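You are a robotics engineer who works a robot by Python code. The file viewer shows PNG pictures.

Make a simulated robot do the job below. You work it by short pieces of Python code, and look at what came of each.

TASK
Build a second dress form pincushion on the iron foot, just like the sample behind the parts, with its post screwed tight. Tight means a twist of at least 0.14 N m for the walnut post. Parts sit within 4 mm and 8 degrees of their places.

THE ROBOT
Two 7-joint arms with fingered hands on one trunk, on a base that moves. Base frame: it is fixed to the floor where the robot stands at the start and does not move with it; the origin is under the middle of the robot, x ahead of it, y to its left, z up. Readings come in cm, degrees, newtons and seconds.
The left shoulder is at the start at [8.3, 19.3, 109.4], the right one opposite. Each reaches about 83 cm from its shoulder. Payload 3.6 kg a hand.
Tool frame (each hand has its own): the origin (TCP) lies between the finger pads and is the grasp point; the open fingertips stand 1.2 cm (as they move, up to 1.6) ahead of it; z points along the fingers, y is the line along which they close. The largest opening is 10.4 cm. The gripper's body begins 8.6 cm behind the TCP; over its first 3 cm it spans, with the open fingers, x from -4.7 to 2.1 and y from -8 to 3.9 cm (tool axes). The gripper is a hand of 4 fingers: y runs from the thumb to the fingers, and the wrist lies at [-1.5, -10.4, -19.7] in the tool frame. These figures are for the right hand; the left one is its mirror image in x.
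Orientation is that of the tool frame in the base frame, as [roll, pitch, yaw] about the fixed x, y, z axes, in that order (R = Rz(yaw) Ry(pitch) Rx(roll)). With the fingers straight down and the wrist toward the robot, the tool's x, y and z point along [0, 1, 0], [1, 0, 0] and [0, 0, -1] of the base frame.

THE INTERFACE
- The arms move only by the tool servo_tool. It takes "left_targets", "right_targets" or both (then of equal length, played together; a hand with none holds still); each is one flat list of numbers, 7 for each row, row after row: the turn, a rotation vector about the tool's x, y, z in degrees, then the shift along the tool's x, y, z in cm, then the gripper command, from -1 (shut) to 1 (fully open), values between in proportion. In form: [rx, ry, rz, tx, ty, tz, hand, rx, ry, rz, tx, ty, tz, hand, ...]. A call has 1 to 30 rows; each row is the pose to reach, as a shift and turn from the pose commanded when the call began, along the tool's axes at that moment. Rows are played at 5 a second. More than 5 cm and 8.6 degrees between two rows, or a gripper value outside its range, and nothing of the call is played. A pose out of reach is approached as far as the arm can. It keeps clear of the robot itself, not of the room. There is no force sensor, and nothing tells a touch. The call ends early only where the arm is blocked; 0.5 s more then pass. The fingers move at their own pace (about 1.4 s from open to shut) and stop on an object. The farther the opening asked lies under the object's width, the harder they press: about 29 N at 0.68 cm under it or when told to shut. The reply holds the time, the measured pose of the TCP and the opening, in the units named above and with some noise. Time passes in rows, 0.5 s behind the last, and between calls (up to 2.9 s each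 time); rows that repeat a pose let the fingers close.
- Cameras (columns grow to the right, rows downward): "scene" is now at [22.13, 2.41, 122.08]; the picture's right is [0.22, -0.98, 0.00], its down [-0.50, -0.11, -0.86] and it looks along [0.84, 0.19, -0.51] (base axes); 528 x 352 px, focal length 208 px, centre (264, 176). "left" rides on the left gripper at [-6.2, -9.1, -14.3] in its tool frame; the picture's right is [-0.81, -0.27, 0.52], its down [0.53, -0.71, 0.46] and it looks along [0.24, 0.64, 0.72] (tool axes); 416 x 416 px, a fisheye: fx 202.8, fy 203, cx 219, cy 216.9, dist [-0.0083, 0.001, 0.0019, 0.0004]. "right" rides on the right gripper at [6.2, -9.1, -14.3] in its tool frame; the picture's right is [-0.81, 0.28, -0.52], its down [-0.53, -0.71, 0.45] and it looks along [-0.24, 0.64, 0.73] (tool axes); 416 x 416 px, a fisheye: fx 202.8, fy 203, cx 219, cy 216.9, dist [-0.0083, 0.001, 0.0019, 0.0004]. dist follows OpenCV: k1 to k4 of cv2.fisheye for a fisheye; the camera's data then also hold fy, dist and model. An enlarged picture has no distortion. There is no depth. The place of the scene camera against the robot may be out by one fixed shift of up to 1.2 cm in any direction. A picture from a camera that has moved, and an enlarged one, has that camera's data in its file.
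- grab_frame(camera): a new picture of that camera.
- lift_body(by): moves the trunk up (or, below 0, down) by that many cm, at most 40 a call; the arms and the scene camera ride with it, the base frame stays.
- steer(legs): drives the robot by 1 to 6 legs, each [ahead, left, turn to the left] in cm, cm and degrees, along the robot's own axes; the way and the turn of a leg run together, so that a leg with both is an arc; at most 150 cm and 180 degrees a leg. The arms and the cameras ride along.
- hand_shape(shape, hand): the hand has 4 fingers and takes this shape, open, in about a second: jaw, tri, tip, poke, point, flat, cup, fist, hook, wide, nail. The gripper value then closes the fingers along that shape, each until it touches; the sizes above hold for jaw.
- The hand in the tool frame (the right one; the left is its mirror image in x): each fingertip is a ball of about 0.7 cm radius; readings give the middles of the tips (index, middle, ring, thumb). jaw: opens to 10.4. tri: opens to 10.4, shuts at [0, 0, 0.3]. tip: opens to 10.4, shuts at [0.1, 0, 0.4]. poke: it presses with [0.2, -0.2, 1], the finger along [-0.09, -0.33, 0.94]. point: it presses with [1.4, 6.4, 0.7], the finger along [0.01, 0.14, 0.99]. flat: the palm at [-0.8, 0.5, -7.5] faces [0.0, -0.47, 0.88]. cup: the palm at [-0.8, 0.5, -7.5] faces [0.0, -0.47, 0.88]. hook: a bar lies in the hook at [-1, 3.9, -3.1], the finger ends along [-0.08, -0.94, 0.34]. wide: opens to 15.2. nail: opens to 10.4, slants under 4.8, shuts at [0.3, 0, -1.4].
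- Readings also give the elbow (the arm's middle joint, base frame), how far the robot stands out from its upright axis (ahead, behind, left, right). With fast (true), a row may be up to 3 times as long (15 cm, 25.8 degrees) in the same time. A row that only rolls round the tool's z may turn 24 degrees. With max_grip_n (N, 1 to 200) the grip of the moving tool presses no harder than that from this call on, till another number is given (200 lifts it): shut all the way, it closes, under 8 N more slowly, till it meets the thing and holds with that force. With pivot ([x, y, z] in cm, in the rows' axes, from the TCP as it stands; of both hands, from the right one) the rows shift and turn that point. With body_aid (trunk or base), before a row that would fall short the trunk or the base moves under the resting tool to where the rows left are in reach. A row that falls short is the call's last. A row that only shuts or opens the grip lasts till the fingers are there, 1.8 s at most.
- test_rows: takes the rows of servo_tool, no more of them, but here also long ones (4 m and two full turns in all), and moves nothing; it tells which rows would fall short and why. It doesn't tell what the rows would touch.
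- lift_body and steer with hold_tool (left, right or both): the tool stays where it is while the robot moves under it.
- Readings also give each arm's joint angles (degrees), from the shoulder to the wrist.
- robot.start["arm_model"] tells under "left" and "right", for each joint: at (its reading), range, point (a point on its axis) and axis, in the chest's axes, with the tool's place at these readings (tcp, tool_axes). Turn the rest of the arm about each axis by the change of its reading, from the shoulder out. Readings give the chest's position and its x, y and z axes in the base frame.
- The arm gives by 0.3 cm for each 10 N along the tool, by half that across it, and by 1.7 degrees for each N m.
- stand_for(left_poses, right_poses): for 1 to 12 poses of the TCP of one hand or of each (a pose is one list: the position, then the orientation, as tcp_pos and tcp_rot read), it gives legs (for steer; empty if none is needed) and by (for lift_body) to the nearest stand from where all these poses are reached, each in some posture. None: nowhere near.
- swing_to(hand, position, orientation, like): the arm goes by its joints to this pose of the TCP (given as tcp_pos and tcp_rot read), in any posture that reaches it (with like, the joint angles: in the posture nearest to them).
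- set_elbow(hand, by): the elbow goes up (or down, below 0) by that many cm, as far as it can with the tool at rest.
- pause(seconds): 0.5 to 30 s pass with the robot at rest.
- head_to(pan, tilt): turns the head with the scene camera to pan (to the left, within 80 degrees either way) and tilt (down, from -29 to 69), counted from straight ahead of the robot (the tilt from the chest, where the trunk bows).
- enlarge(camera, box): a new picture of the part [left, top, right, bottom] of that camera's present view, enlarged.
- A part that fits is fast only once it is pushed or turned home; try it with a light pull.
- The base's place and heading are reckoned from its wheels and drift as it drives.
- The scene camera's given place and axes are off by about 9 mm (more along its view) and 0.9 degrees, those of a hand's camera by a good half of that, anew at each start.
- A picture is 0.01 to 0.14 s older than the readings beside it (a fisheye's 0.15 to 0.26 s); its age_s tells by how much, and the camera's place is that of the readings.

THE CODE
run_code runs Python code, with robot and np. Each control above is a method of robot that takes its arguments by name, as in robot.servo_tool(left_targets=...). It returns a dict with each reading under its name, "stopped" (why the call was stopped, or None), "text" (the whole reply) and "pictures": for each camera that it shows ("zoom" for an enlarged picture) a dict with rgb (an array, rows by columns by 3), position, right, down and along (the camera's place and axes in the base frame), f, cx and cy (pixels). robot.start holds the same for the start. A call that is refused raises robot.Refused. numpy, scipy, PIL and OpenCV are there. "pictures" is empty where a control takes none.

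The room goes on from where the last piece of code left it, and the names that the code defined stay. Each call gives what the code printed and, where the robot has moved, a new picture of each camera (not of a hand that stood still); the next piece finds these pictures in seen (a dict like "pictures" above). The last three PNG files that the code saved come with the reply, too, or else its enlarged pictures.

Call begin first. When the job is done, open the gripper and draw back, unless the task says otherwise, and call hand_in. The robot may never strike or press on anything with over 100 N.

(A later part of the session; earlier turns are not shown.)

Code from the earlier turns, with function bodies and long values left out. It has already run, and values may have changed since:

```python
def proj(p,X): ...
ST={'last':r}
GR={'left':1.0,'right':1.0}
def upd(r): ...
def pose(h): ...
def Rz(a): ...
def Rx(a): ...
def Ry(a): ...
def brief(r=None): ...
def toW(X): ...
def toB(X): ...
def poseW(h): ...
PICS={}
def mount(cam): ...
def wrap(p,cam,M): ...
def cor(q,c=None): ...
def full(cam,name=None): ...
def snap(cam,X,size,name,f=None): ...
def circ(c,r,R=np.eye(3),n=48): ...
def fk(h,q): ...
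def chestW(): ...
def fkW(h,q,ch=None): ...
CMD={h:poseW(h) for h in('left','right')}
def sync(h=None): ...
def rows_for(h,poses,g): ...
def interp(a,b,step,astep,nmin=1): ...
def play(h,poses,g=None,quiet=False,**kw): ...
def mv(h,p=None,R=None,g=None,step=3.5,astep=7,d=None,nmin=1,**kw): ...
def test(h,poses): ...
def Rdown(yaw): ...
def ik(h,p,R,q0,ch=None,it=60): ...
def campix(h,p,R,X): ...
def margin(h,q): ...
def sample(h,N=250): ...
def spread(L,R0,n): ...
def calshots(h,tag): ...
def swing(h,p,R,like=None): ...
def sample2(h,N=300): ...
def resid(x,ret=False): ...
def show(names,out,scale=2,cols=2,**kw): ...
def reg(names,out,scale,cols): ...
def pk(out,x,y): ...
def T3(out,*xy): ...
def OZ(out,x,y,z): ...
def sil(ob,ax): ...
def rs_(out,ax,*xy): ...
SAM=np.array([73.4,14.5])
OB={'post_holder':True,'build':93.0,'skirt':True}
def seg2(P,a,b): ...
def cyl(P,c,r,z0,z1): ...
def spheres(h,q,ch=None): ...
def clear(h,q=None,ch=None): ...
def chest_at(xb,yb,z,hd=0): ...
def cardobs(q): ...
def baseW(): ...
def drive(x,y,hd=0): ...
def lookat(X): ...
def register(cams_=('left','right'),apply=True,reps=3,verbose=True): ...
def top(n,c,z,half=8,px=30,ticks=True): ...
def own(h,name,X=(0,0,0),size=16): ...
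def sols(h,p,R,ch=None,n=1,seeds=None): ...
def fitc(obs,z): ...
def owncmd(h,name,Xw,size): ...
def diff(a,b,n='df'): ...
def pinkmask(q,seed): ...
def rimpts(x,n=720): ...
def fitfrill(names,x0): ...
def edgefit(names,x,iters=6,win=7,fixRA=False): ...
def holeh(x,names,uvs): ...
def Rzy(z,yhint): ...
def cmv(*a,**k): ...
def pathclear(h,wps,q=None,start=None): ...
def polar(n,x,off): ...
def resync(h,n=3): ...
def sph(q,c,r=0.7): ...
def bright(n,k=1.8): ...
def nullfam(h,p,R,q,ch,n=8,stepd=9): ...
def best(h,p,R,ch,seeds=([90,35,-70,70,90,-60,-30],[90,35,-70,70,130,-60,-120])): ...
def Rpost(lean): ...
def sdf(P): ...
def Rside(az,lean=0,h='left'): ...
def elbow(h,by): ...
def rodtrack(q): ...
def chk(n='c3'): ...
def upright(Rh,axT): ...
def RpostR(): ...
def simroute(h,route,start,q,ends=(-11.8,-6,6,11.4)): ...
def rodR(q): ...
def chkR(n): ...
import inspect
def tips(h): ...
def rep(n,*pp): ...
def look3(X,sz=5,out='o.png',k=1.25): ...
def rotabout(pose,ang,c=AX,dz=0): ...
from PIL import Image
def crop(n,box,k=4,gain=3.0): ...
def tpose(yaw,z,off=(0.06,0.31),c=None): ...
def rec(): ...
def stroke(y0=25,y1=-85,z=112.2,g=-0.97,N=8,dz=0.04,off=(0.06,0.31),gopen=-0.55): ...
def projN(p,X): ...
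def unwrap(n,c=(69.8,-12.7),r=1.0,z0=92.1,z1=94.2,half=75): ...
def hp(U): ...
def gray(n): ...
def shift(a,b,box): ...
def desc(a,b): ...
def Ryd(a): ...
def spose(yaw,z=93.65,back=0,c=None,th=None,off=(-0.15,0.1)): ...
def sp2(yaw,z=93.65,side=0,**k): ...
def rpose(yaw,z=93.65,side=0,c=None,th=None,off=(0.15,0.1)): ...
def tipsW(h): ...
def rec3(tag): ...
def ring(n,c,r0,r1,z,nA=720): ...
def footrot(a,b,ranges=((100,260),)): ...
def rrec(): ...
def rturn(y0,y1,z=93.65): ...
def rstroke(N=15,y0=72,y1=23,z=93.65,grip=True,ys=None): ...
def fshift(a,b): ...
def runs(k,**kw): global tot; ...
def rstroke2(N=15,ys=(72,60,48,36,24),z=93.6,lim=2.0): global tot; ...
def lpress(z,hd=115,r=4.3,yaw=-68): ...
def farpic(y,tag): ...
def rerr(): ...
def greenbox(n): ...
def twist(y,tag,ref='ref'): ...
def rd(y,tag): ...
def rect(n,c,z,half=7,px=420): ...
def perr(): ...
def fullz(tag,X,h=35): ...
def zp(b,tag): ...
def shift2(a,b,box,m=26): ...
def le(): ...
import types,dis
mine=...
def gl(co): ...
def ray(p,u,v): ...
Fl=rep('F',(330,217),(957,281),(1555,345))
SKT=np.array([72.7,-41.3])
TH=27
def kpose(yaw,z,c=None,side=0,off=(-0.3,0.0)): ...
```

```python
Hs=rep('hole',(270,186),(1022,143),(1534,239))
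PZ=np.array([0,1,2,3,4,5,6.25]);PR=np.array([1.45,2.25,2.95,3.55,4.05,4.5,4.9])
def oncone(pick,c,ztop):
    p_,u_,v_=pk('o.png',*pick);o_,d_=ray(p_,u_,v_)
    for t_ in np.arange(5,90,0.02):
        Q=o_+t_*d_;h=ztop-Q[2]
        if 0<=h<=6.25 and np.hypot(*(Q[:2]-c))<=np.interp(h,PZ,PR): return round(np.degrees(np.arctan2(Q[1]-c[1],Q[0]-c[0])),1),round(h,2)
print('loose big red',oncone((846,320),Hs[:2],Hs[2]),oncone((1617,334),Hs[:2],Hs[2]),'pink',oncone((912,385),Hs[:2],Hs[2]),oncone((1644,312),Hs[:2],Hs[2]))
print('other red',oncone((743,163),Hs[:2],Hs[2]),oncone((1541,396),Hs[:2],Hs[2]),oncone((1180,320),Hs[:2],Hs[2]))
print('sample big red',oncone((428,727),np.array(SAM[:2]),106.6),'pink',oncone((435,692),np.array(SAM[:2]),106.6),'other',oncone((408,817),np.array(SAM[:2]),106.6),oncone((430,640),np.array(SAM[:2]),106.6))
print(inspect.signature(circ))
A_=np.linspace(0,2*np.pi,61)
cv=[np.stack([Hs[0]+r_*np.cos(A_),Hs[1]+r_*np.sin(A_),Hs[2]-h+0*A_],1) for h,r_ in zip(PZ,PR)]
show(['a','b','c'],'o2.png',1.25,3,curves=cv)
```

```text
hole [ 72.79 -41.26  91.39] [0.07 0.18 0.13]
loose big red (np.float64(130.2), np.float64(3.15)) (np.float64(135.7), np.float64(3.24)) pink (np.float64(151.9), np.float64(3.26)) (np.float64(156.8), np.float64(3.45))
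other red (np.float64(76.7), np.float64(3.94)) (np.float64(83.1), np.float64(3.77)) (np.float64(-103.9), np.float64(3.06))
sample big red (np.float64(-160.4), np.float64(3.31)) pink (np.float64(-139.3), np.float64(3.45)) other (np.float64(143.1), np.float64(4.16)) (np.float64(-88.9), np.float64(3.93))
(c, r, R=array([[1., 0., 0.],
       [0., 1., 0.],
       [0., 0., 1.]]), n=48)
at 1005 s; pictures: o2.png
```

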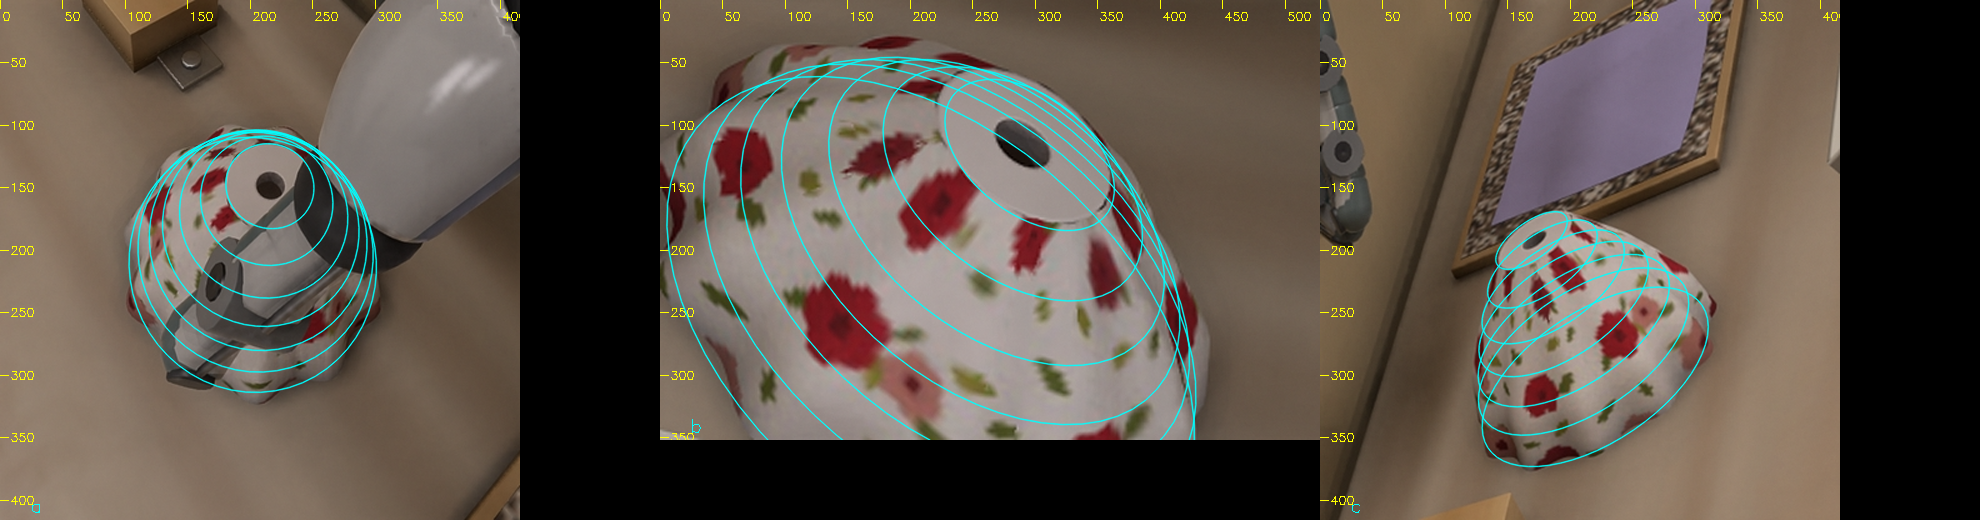

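```python
SKT=Hs[:2].copy();KO=(-0.45,0.0)
print(pathclear('right',[kpose(60,97,off=KO),kpose(60,87.4,off=KO)]))
cmv('right',*kpose(60,96,off=KO),g=1)
OB['skirt']=False
mv('right',*kpose(60,90,off=KO),step=1.5);mv('right',*kpose(60,87.5,off=KO),step=0.8)
upd(robot.pause(seconds=0.5))
snap('right',[72.7,-41.3,88.5],16,'a');snap('scene',[72.7,-41.3,90],26,'b');snap('left',[72.7,-41.3,89],16,'c')
show(['a','b','c'],'o.png',1.25,3,marks=tipsW('right'));print(np.round(tipsW('right'),2),ST['last']['right_fingertips'])
```

```text
((-0.2, 'hand', 'skirt', 28), 20)
right at [ 72.34 -41.08  96.01] [179.9 -27.  150.3] err [-0.06 -0.04  0.01] [ 0.08 -0.04  0.25] w 9.82 q [104.0, 50.0, -121.9, 73.4, -26.7, 56.1, 119.6] clear (4.3, 'wrist', 'wall')
right at [ 72.23 -41.07  89.97] [179.8 -27.  150.3] err [-0.17 -0.03 -0.03] [ 0.15 -0.09  0.21] w 9.82 q [94.4, 45.9, -119.4, 65.0, -24.3, 55.0, 112.7]
right at [ 72.15 -41.13  87.39] [179.9 -27.  150.2] err [-0.25 -0.09 -0.11] [ 0.08 -0.04  0.15] w 9.82 q [90.3, 43.8, -118.2, 60.7, -23.3, 55.1, 109.8]
[[ 74.4  -35.86  87.26]
 [ 75.86 -36.46  86.59]
 [ 77.22 -37.27  86.22]
 [ 69.17 -46.22  87.26]] [[0.54, 5.69, 0.46], [-1.16, 5.9, 0.35], [-2.74, 5.87, -0.04], [0.0, -5.9, 0.17]]
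at 1010 s; pictures: scene, right, o.png
```

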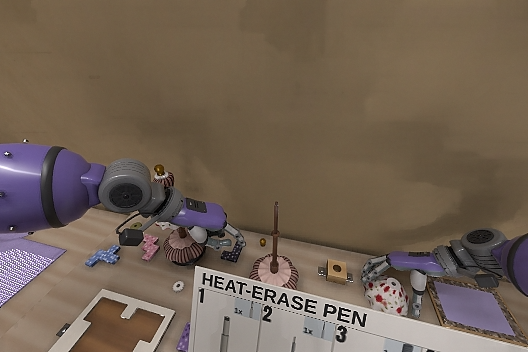

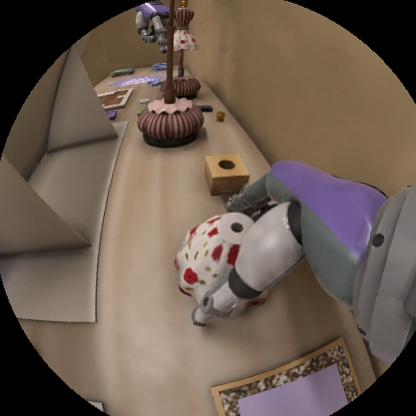

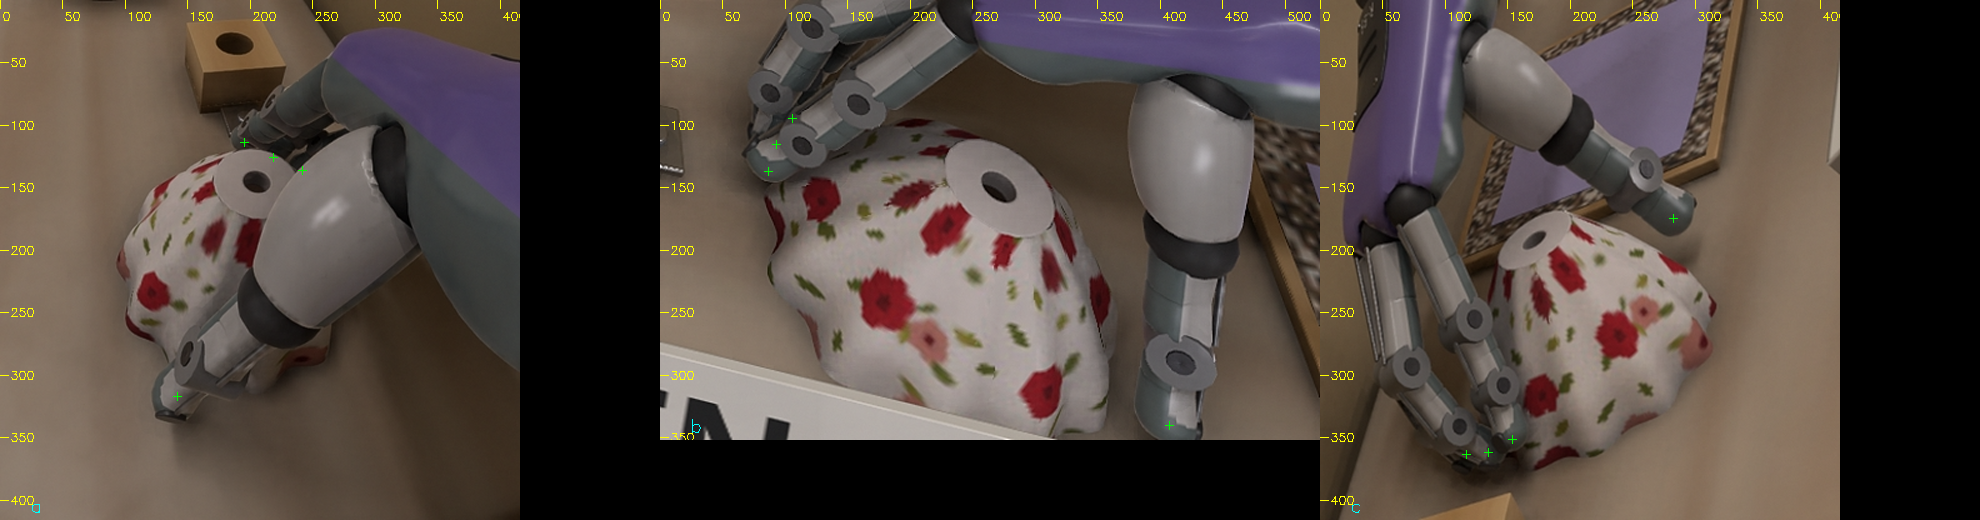

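```python
mv('right',d=[0.2,0,0],quiet=True)
mv('right',g=-1,max_grip_n=5);print(ST['last']['right_fingertips'])
upd(robot.pause(seconds=0.5));print(ST['last']['right_fingertips'])
BX=[165,190,305,330]
def rz(tag,b=None):
    robot.grab_frame(camera='right');PICS[tag]=robot.enlarge(camera='right',box=b or BX)['pictures']['zoom']
rz('z0')
mv('right',d=[0,0,2],step=0.7);print(ST['last']['right_fingertips']);upd(robot.pause(seconds=0.5));rz('z1')
upd(robot.pause(seconds=2));rz('z2');print(ST['last']['right_fingertips'])
snap('right',[72.7,-41.3,91.5],12,'a');snap('scene',[72.7,-41.3,92],20,'b');snap('left',[72.7,-41.3,91],16,'c')
Image.fromarray(np.hstack([PICS[k_]['rgb'] for k_ in ('z0','z1','z2')])).save('c.png')
show(['a','b','c'],'o.png',1.25,3,marks=tipsW('right'))
```

```text
right at [ 72.6  -41.08  87.44] [180.  -27.  149.9] err [ 0.   -0.05 -0.06] [-0.   0.  -0.1] w 8.77 q [90.3, 43.4, -118.1, 60.0, -23.2, 55.3, 109.8]
[[0.63, 4.56, 0.38], [-1.09, 5.42, 0.34], [-2.74, 4.58, 0.01], [-0.02, -5.37, 0.25]]
[[0.63, 4.56, 0.38], [-1.13, 5.28, 0.32], [-2.83, 4.77, 0.01], [0.14, -5.09, 0.28]]
right at [ 72.53 -41.09  89.53] [180.  -26.9 150.1] err [-0.08 -0.05  0.03] [-0.05 -0.09  0.1 ] w 8.42 q [93.4, 45.4, -118.8, 63.8, -24.4, 55.1, 112.3]
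[[0.62, 4.5, 0.35], [-1.19, 5.07, 0.33], [-2.79, 4.59, -0.03], [0.01, -5.07, 0.38]]
[[0.62, 4.5, 0.35], [-1.19, 5.07, 0.33], [-2.79, 4.59, -0.03], [0.01, -5.07, 0.38]]
at 1015 s; pictures: scene, right, c.png, o.png
```

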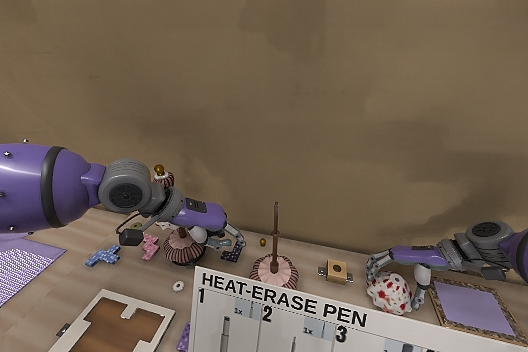

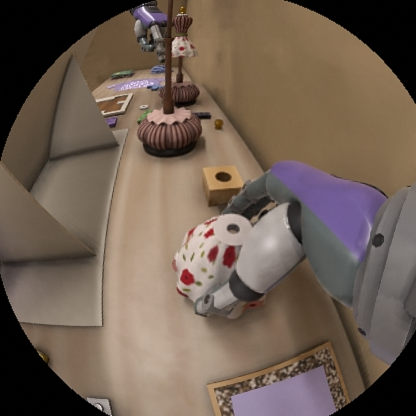

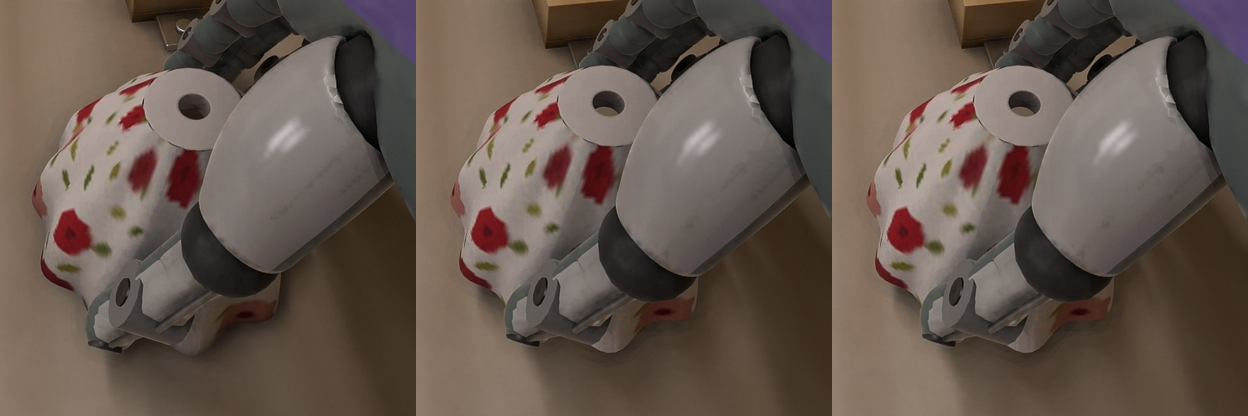

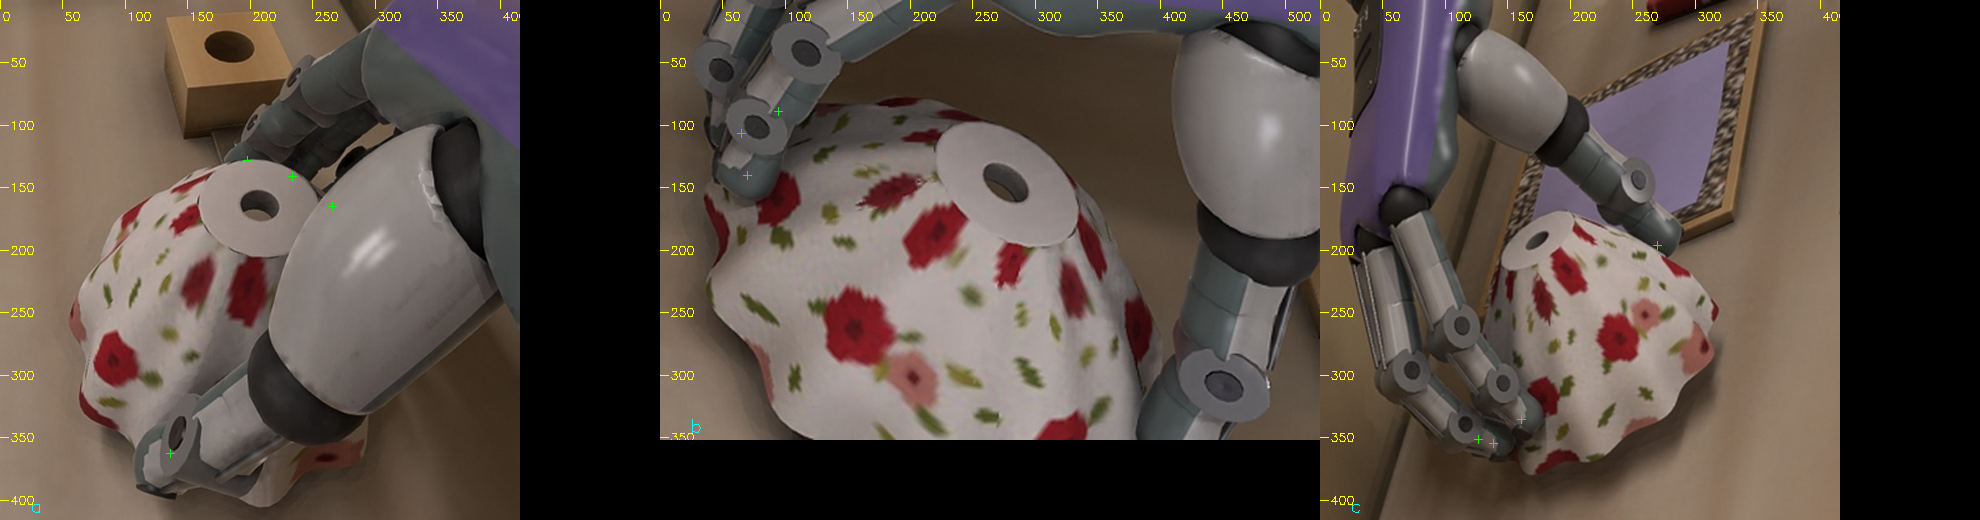

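```python
Hs=rep('hole',(259,205),(1005,182),(1537,241));p,R=poseW('right');HT=R.T@(Hs-p);print('hole in tool',HT)
cmv('left',np.array([63,1,113.]),Rdown(-50))
def hpose(X,yaw,HT_=None):
    R=Rdown(yaw)@Ryd(TH);return (np.array(X,float)-R@(HT if HT_ is None else HT_),R)
w=[hpose([72,-41,108],50),hpose([70,-26,123],10),hpose([69.3,-13.2,123],3),hpose([69.3,-13.2,106.6],3)]
print(pathclear('right',w));pl=[];a=CMD['right']
for b in w: pl+=interp(a,b,6,15);a=b
print(test('right',pl)[:100])
cmv('right',*w[0],step=2.5);cmv('right',*w[1],step=2.5,astep=6)
upd(robot.pause(seconds=0.5));rz('z1')
PTOP=np.array([69.3,-13.2,114.6])
snap('scene',PTOP,6,'a');snap('left',PTOP,6,'b');snap('right',PTOP,6,'c')
PICS['z1']['cam']='right'
Image.fromarray(np.hstack([PICS[k_]['rgb'] for k_ in ('z2','z1')])).save('c.png')
show(['a','b','c'],'o.png',1.25,3)
```

```text
hole [ 72.72 -41.35  93.29] [0.09 0.2  0.12]
hole in tool [ 1.45 -0.13 -3.51]
left at [ 62.84   1.18 113.08] [179.8   0.2  40. ] err [-0.16  0.18  0.08] [-0.28  0.02 -0.  ] w 9.61 q [133.0, 82.3, -110.8, 131.9, 98.6, -56.2, -0.8] clear (9.5, 'hand', 'card')
((4.0, 'wrist', 'card', 14), -1)
right hand would fall short: row 6, 7, 8, 9, 10, 11, 12, 13 (row 6: joint 3, 7 at its end (1 is at t
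right at [ 71.68 -40.67 104.17] [179.9 -26.8 140.1] err [-0.17  0.04 -0.05] [-0.06 -0.21  0.05] w 8.32 q [118.3, 58.8, -125.4, 89.1, -32.9, 49.8, 138.5] clear (5.7, 'hand', 'wall')
!! stopped None err [ 0.28 -2.86 -2.8 ] [ 0.16 -0.32  7.48]
time: 1021.0
left_tcp_pos: [105.51, 6.43, 113.03]
left_tcp_rot: [179.9, 0.3, 79.1]
left_gripper_width: 9.61
left_shape: point
left_fingertips: [[-1.28, 6.17, 0.05], [1.06, -0.76, -5.71], [2.48, -1.04, -6.29], [-1.77, 3.09, -2.73]]
left_joint angles: [132.2, 81.9, -111.4, 131.5, 98.4, -55.6, -1.1]
left_elbow: [66.87, 12.09, 130.87]
right_tcp_pos: [133.6, -15.49, 111.42]
right_tcp_rot: [179.6, -27.0, 160.1]
right_gripper_width: 8.32
right_shape: jaw
right_fingertips: [[0.54, 4.48, 0.36], [-1.19, 5.07, 0.33], [-2.75, 4.66, 0.04], [0.01, -5.07, 0.38]]
right_joint angles: [145.9, 53.6, -146.1, 111.
Traceback (most recent call last):
  File "code184", line 9, in <module>
    cmv('right',*w[0],step=2.5);cmv('right',*w[1],step=2.5,astep=6)
                                ~~~^^^^^^^^^^^^^^^^^^^^^^^^^^^^^^^^
  File "code63", line 4, in cmv
    if not _cmv(*a,**k): raise RuntimeError('move stopped')
                         ^^^^^^^^^^^^^^^^^^^^^^^^^^^^^^^^^^
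RuntimeError: move stopped
at 1021 s; pictures: scene, right, left
```

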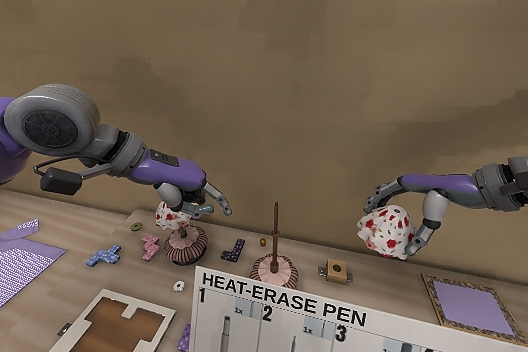

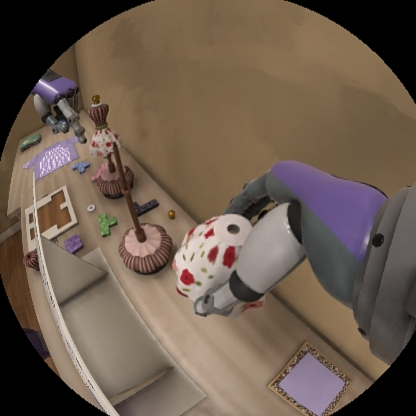

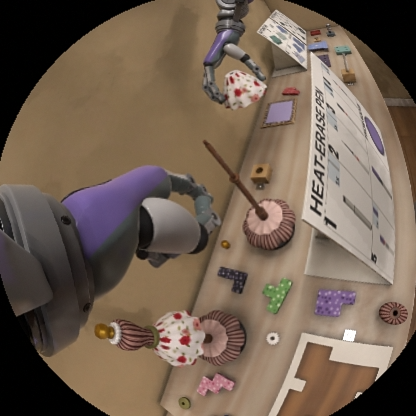

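```python
resync('right') if 'h' in inspect.signature(resync).parameters else resync()
print(CMD['right'][0],poseW('right')[0],ST['last']['right_joint angles'],ST['last']['chest position'],ST['last']['trunk travel left (down, up)'])
print([(j['range']) for j in robot.start['arm_model']['right']['joints']] if 'joints' in robot.start['arm_model']['right'] else robot.start['arm_model']['right'])
for yw in (3,20,35,50,62,70):
    w=[hpose([71,-32,121],max(yw,50)),hpose([69.3,-13.2,122.5],yw),hpose([69.3,-13.2,106.6],yw)]
    pl=[];a=CMD['right']
    for b in w: pl+=interp(a,b,5,12);a=b
    print(yw,len(pl),pathclear('right',w)[0],test('right',pl)[:420].split('\n')[0])
```

```text
resync [0.04 0.1  0.07] [-0.07  0.08  0.2 ] [0.04 0.07 0.02]
[ 70.98 -33.45 111.49] [ 71.05 -33.32 111.46] [145.8, 53.5, -146.0, 111.3, -38.6, 25.1, 173.4] [91.2, -32.1, 129.03] [-50.7, 2.9]
{'at': [119.34, 49.05, -43.99, 103.41, -112.7, 107.29, -139.69], 'range': [[-66.0, 170.0], [-23.0, 147.0], [-147.0, 147.0], [2.0, 144.0], [-164.0, 164.0], [-115.0, 115.0], [-172.0, 172.0]], 'point': [[2.0, -12.46, 0.0], [2.0, -19.26, 0.0], [7.35, -26.33, 3.01], [20.13, -41.5, 12.6], [21.54, -37.64, 21.35], [20.94, -25.54, 36.73], [26.11, -25.54, 34.86]], 'axis': [[0.0, -1.0, 0.0], [0.49, 0.0, -0.8717], [0.5713, -0.7553, 0.3211], [-0.814, -0.4716, 0.3391], [-0.0307, 0.6179, 0.7856], [-0.2209, 0.7624, -0.6082], [0.9399, -0.0001, -0.3415]], 'slides': [False, False, False, False, False, False, False], 'tcp': [40.45, -24.04, 25.89], 'tool_axes': [[0.0, 1.0, -0.0002], [0.8383, 0.0001, 0.5451], [0.5451, -0.0002, -0.8383]]}
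3 10 (3.9, 'wrist', 'card', 11) right hand would fall short: row 4, 5, 6, 7, 8, 9, 10 (row 4: joint 3, 7 at its end (1 is at the shoulder); short by 2.4 cm and 7.0 degrees; another posture of the arm reaches the last pose; with body_aid the robot looks for a place from which the rows are in reach)
20 10 (5.9, 'wrist', 'card', 6) right hand would fall short: row 5, 6, 7 (row 5: joint 3, 7 at its end (1 is at the shoulder); short by 2.0 cm and 4.0 degrees; another posture of the arm reaches the last pose; with body_aid the robot looks for a place from which the rows are in reach)
35 10 (6.5, 'hand', 'wall', 14) every row is in reach
50 10 (6.5, 'hand', 'wall', 14) every row is in reach
62 11 (5.2, 'wrist', 'wall', 23) every row is in reach
70 12 (3.4, 'wrist', 'wall', 25) every row is in reach
at 1024 s; pictures: scene
```

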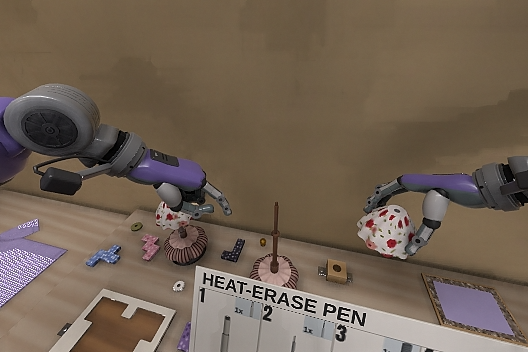

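```python
def go(h,wps,**k):
    pl=[];a=CMD[h]
    for b in wps: pl+=interp(a,b,6,15);a=b
    t=test(h,pl)
    if not t.startswith('every row'): raise RuntimeError(t[:300])
    for b in wps: cmv(h,*b,**k)
go('right',[hpose([71,-32,119],48),hpose([70,-25,123],45)],step=2.5,astep=6)
upd(robot.pause(seconds=0.5));rz('z1')
PTOP=np.array([69.3,-13.2,114.6])
snap('scene',PTOP,6,'a');snap('left',PTOP,6,'b');snap('right',PTOP,6,'c')
Image.fromarray(np.hstack([PICS[k_]['rgb'] for k_ in ('z2','z1')])).save('c.png')
show(['a','b','c'],'o.png',1.25,3)
```

```text
right at [ 70.79 -31.72 115.16] [179.8 -27.4 138.2] err [-0.07 -0.02 -0.06] [0.4  0.18 0.11] w 8.3 q [138.0, 51.0, -131.5, 100.5, -30.2, 44.5, 157.8] clear (6.6, 'hand', 'wall')
right at [ 69.85 -24.78 119.17] [-179.8  -27.2  134.8] err [-0.03 -0.09 -0.05] [ 0.02  0.27 -0.11] w 8.3 q [144.9, 42.3, -131.9, 105.7, -29.9, 36.6, 171.5] clear (7.7, 'hand', 'wall')
at 1027 s; pictures: scene, right, c.png, o.png
```

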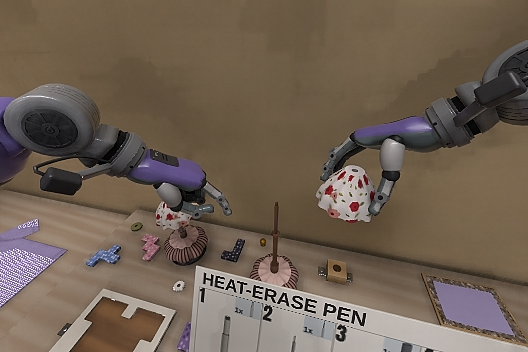

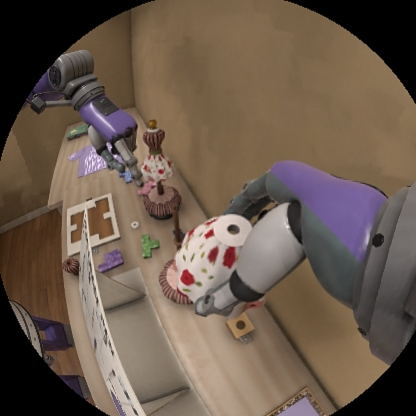

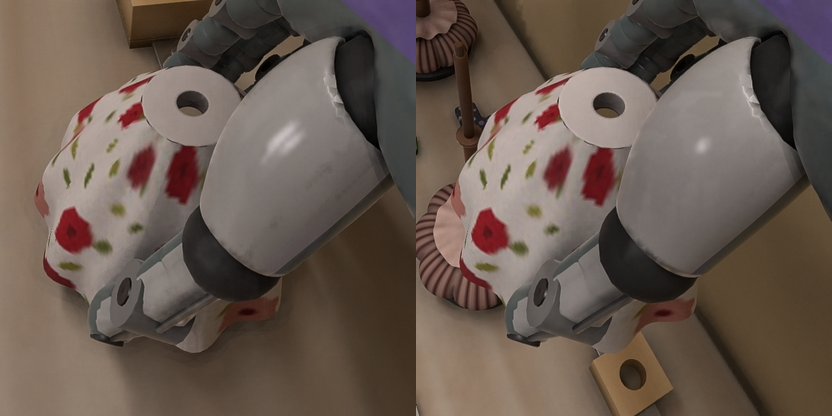

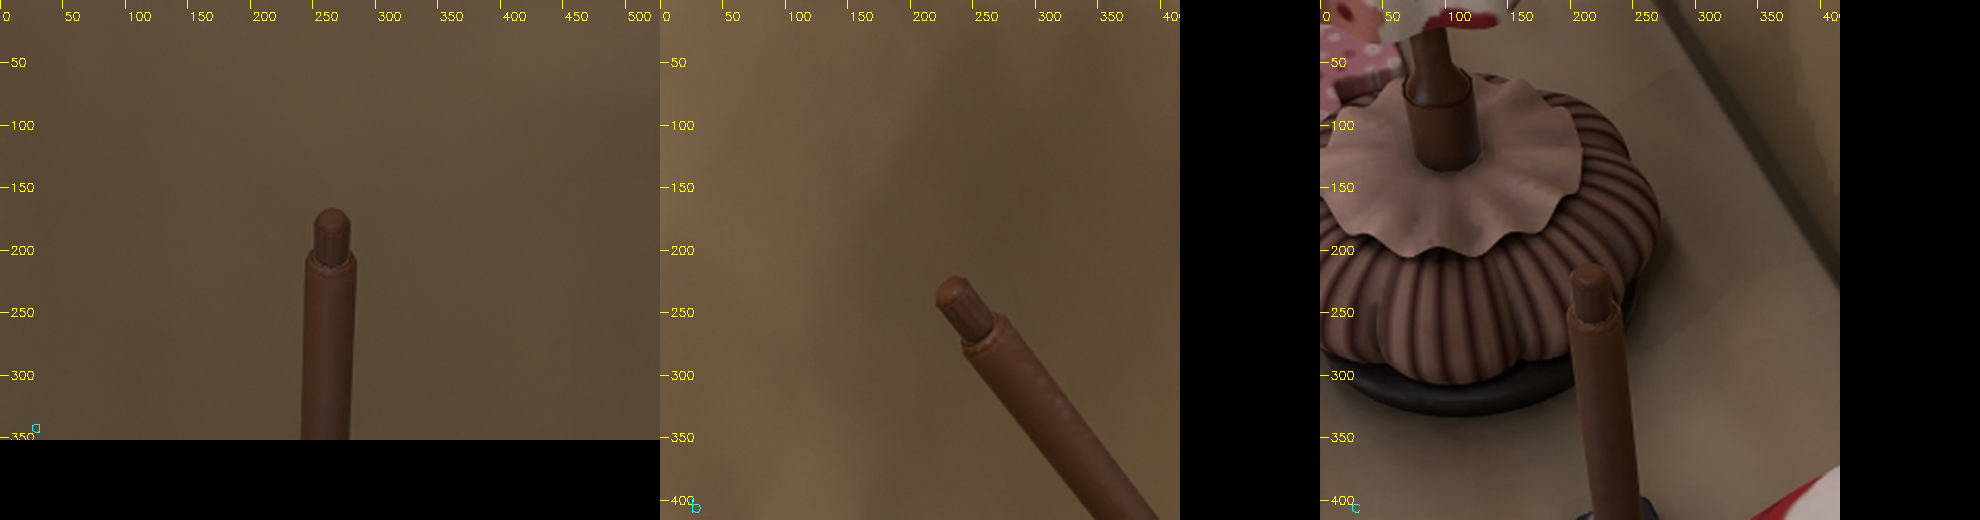

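```python
PT_sl=rep('sl',(332,221),(950,287));PT_sr=rep('sr',(332,221),(1588,273));PT_lr=rep('lr',(950,287),(1588,273));PT_all=rep('all',(332,221),(950,287),(1588,273))
PTOP=PT_all.copy()
go('right',[hpose([PTOP[0],PTOP[1],122.8],47),hpose([PTOP[0],PTOP[1],116.6],47)],step=1.5)
upd(robot.pause(seconds=0.5))
snap('scene',PTOP+[0,0,1.5],6,'a');snap('left',PTOP+[0,0,1.5],6,'b');snap('right',PTOP+[0,0,1.5],5,'c')
snap('scene',PTOP+[0,0,-8],6,'d');snap('left',PTOP+[0,0,-8],6,'e')
show(['a','b','c','d','e'],'o.png',1.25,3,marks=[[PTOP[0],PTOP[1],z_] for z_ in (105.66,114.6,116.6)])
```

```text
sl [ 69.19 -13.2  114.47] [0.16 0.16]
sr [ 69.27 -13.22 114.54] [0.07 0.07]
lr [ 69.19 -13.22 114.37] [0.09 0.09]
all [ 69.23 -13.21 114.45] [0.16 0.17 0.02]
right at [ 69.07 -13.02 119.06] [-179.7  -27.2  136.8] err [-0.02 -0.11  0.04] [-0.06  0.33 -0.07] w 8.27 q [144.6, 22.3, -131.0, 102.2, -19.5, 26.3, 173.6] clear (8.5, 'hand', 'wall')
right at [ 69.2  -12.91 112.8 ] [-179.8  -27.2  137. ] err [ 0.11  0.01 -0.02] [0.01 0.27 0.09] w 8.24 q [139.3, 20.1, -135.6, 103.9, -13.8, 18.1, 163.7] clear (8.4, 'hand', 'wall')
at 1032 s; pictures: scene, right, o.png
```

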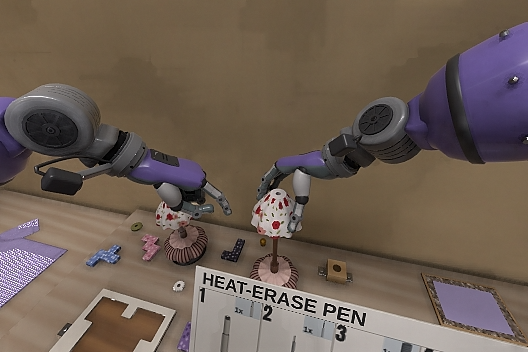

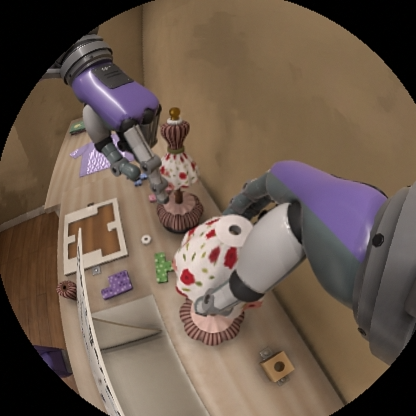

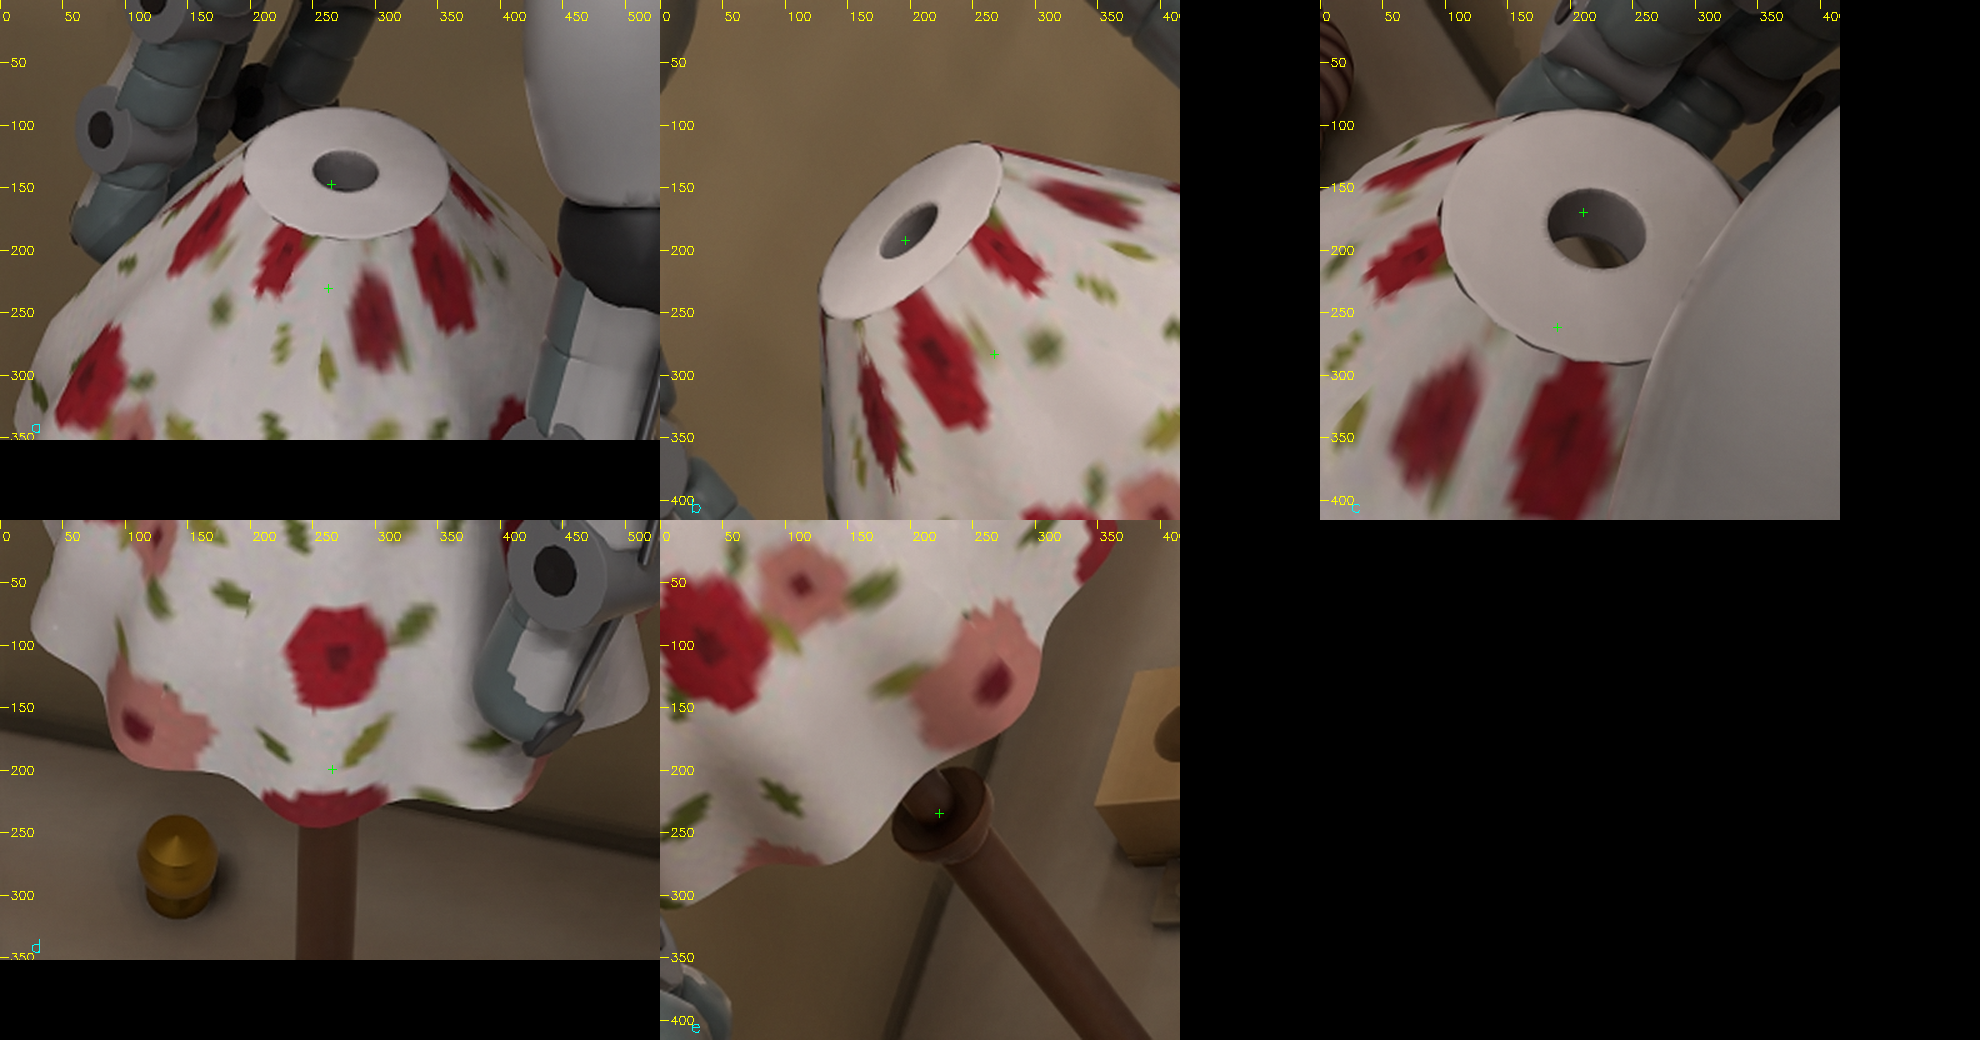

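```python
def holeoff(a,b,c):
    o=[]
    for n_,pp,ref in (('sl',(a,b),PT_sl),('sr',(a,c),PT_sr),('lr',(b,c),PT_lr),('all',(a,b,c),PT_all)):
        X,e=T3('o.png',*pp);print(n_,(X-ref).round(2),e.round(2));o.append(X-ref)
    return np.array(o)
o=holeoff((345,171),(908,230),(1596,228))
dd=-o[[0,3]].mean(0);dd[2]=-(o[3][2]-0.85)
print(dd);mv('right',d=dd,step=0.6,nmin=2);upd(robot.pause(seconds=0.5))
def look4(X,sz=4):
    snap('scene',X,sz,'a');snap('left',X,sz,'b');snap('right',X,sz,'c')
    show(['a','b','c'],'o.png',1.25,3,marks=[X])
look4(PTOP+[0,0,0.85])
```

```text
sl [ 0.14 -0.19  2.19] [0.1 0.1]
sr [-0.07 -0.24  2.28] [0.09 0.09]
lr [ 0.08 -0.19  2.21] [0.01 0.01]
all [ 0.06 -0.19  2.21] [0.13 0.07 0.07]
[-0.1   0.19 -1.36]
right at [ 68.94 -12.67 111.49] [-179.8  -27.2  137. ] err [-0.06  0.06  0.03] [0.01 0.27 0.09] w 8.24 q [137.6, 19.5, -135.8, 103.9, -14.0, 16.5, 163.0]
at 1033 s; pictures: scene, right, o.png
```

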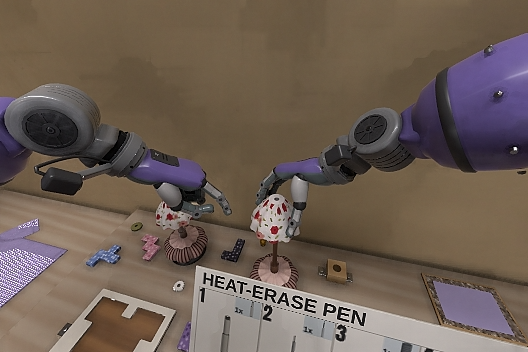

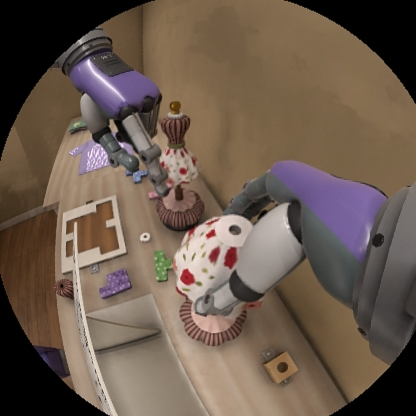

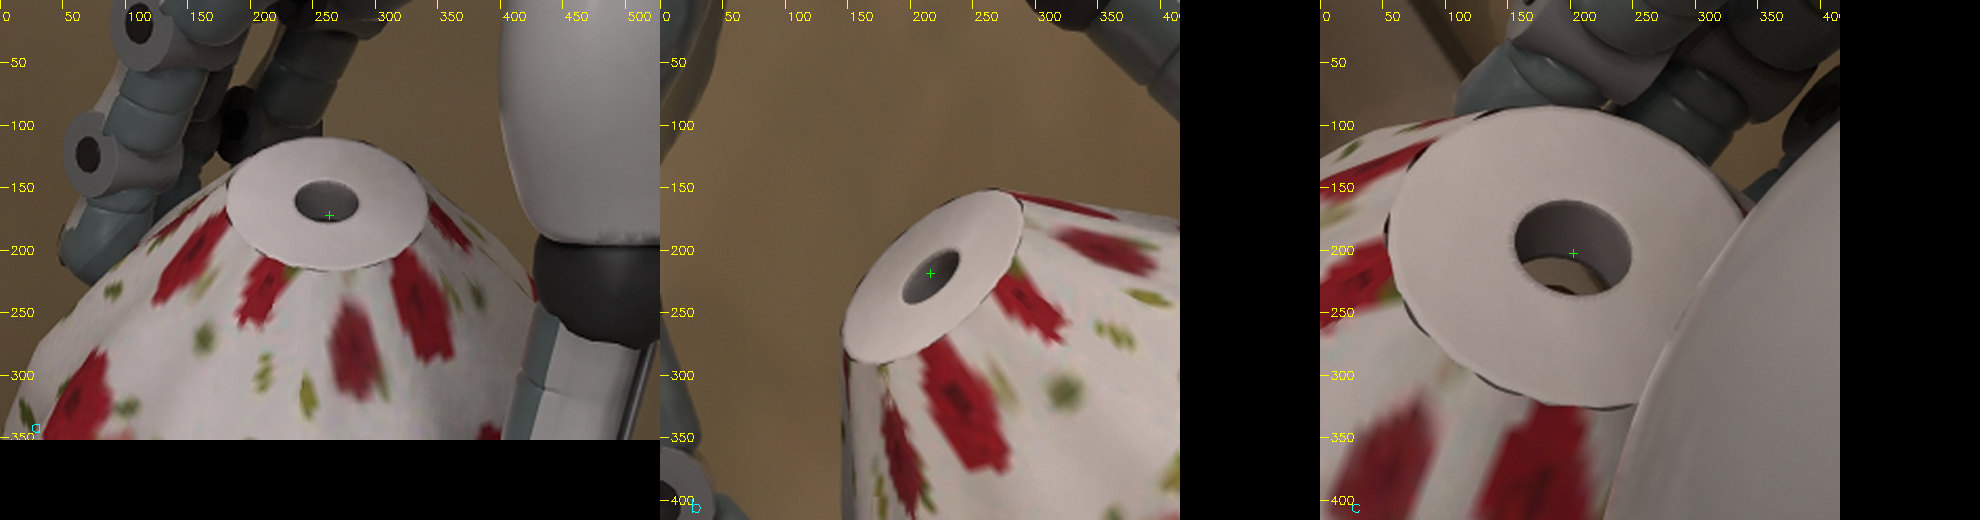

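```python
o=holeoff((326,201),(931,276),(1573,247))
mv('right',d=[-o[3][0]*0.7,-o[3][1]*0.7,-0.95],step=0.35,nmin=2);upd(robot.pause(seconds=0.5))
look4(PTOP);print(ST['last']['right_fingertips'])
```

```text
sl [0.09 0.04 0.88] [0.11 0.11]
sr [-0.06  0.01  0.96] [0.07 0.07]
lr [0.05 0.05 0.91] [0.03 0.03]
all [0.04 0.05 0.9 ] [0.12 0.09 0.03]
right at [ 69.11 -12.8  110.37] [-179.8  -27.2  137. ] err [ 0.15 -0.04 -0.14] [0.01 0.27 0.09] w 8.24 q [136.3, 19.6, -136.0, 103.8, -14.2, 15.6, 162.3]
[[0.58, 4.47, 0.39], [-1.19, 5.07, 0.33], [-2.74, 4.66, 0.04], [-0.01, -5.11, 0.27]]
at 1035 s; pictures: scene, right, o.png
```

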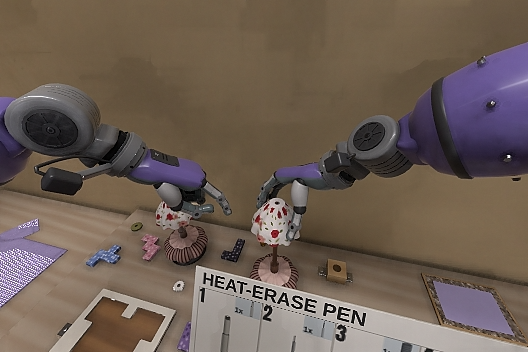

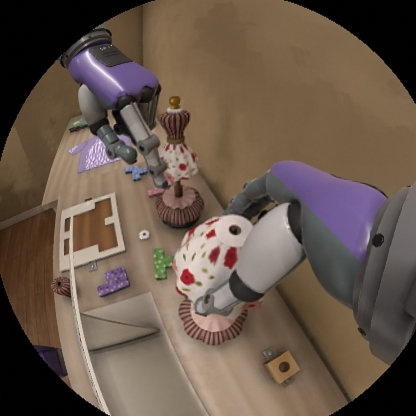

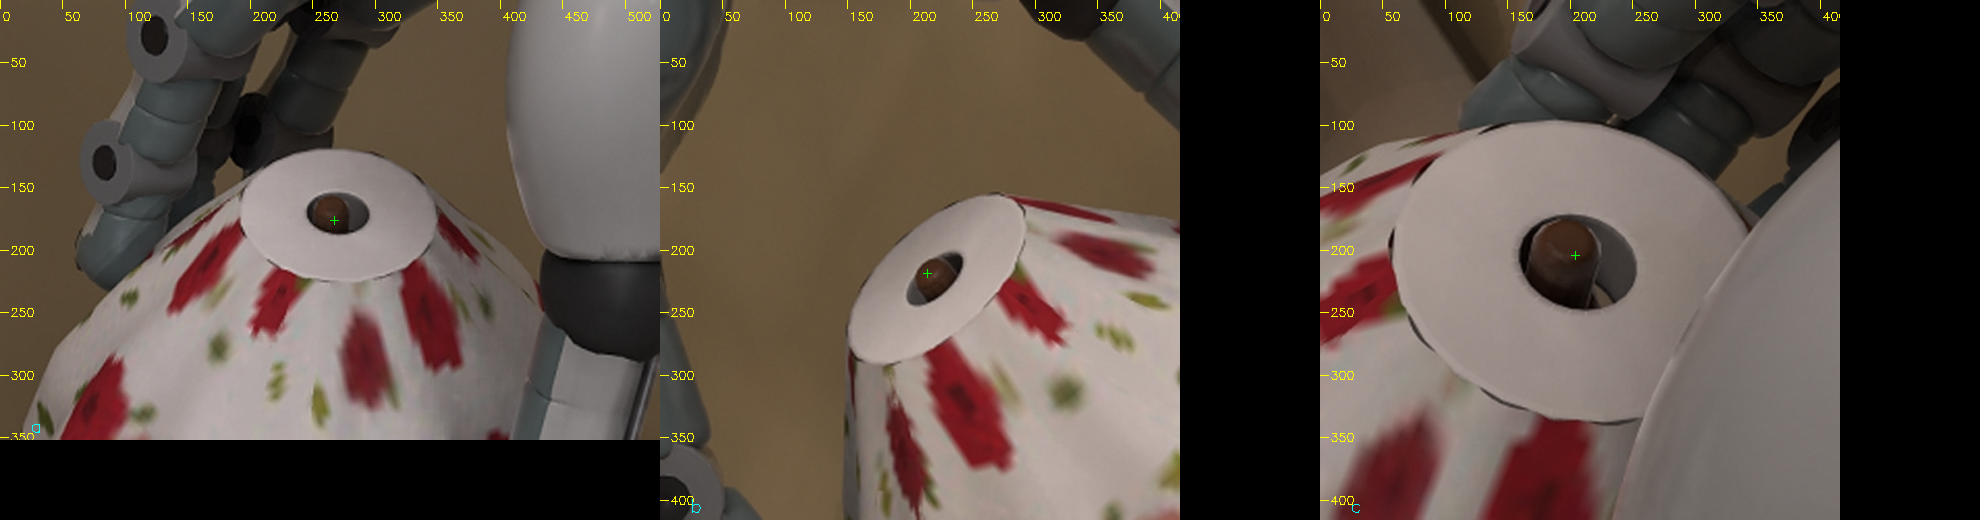

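```python
mv('right',d=[-0.06,0.14,0],nmin=2,quiet=True)
mv('right',d=[0,0,-0.6],step=0.3);upd(robot.pause(seconds=0.5))
look4(PTOP+[0,0,-0.6]);print(ST['last']['right_fingertips'])
```

```text
right at [ 68.96 -12.58 110.11] [-179.9  -27.2  137. ] err [0.06 0.03 0.2 ] [0.07 0.21 0.04] w 8.23 q [135.7, 19.2, -136.1, 103.8, -14.2, 14.8, 162.0]
[[0.58, 4.47, 0.39], [-1.19, 5.07, 0.33], [-2.74, 4.66, 0.04], [-0.01, -5.11, 0.27]]
at 1037 s; pictures: scene, right, o.png
```

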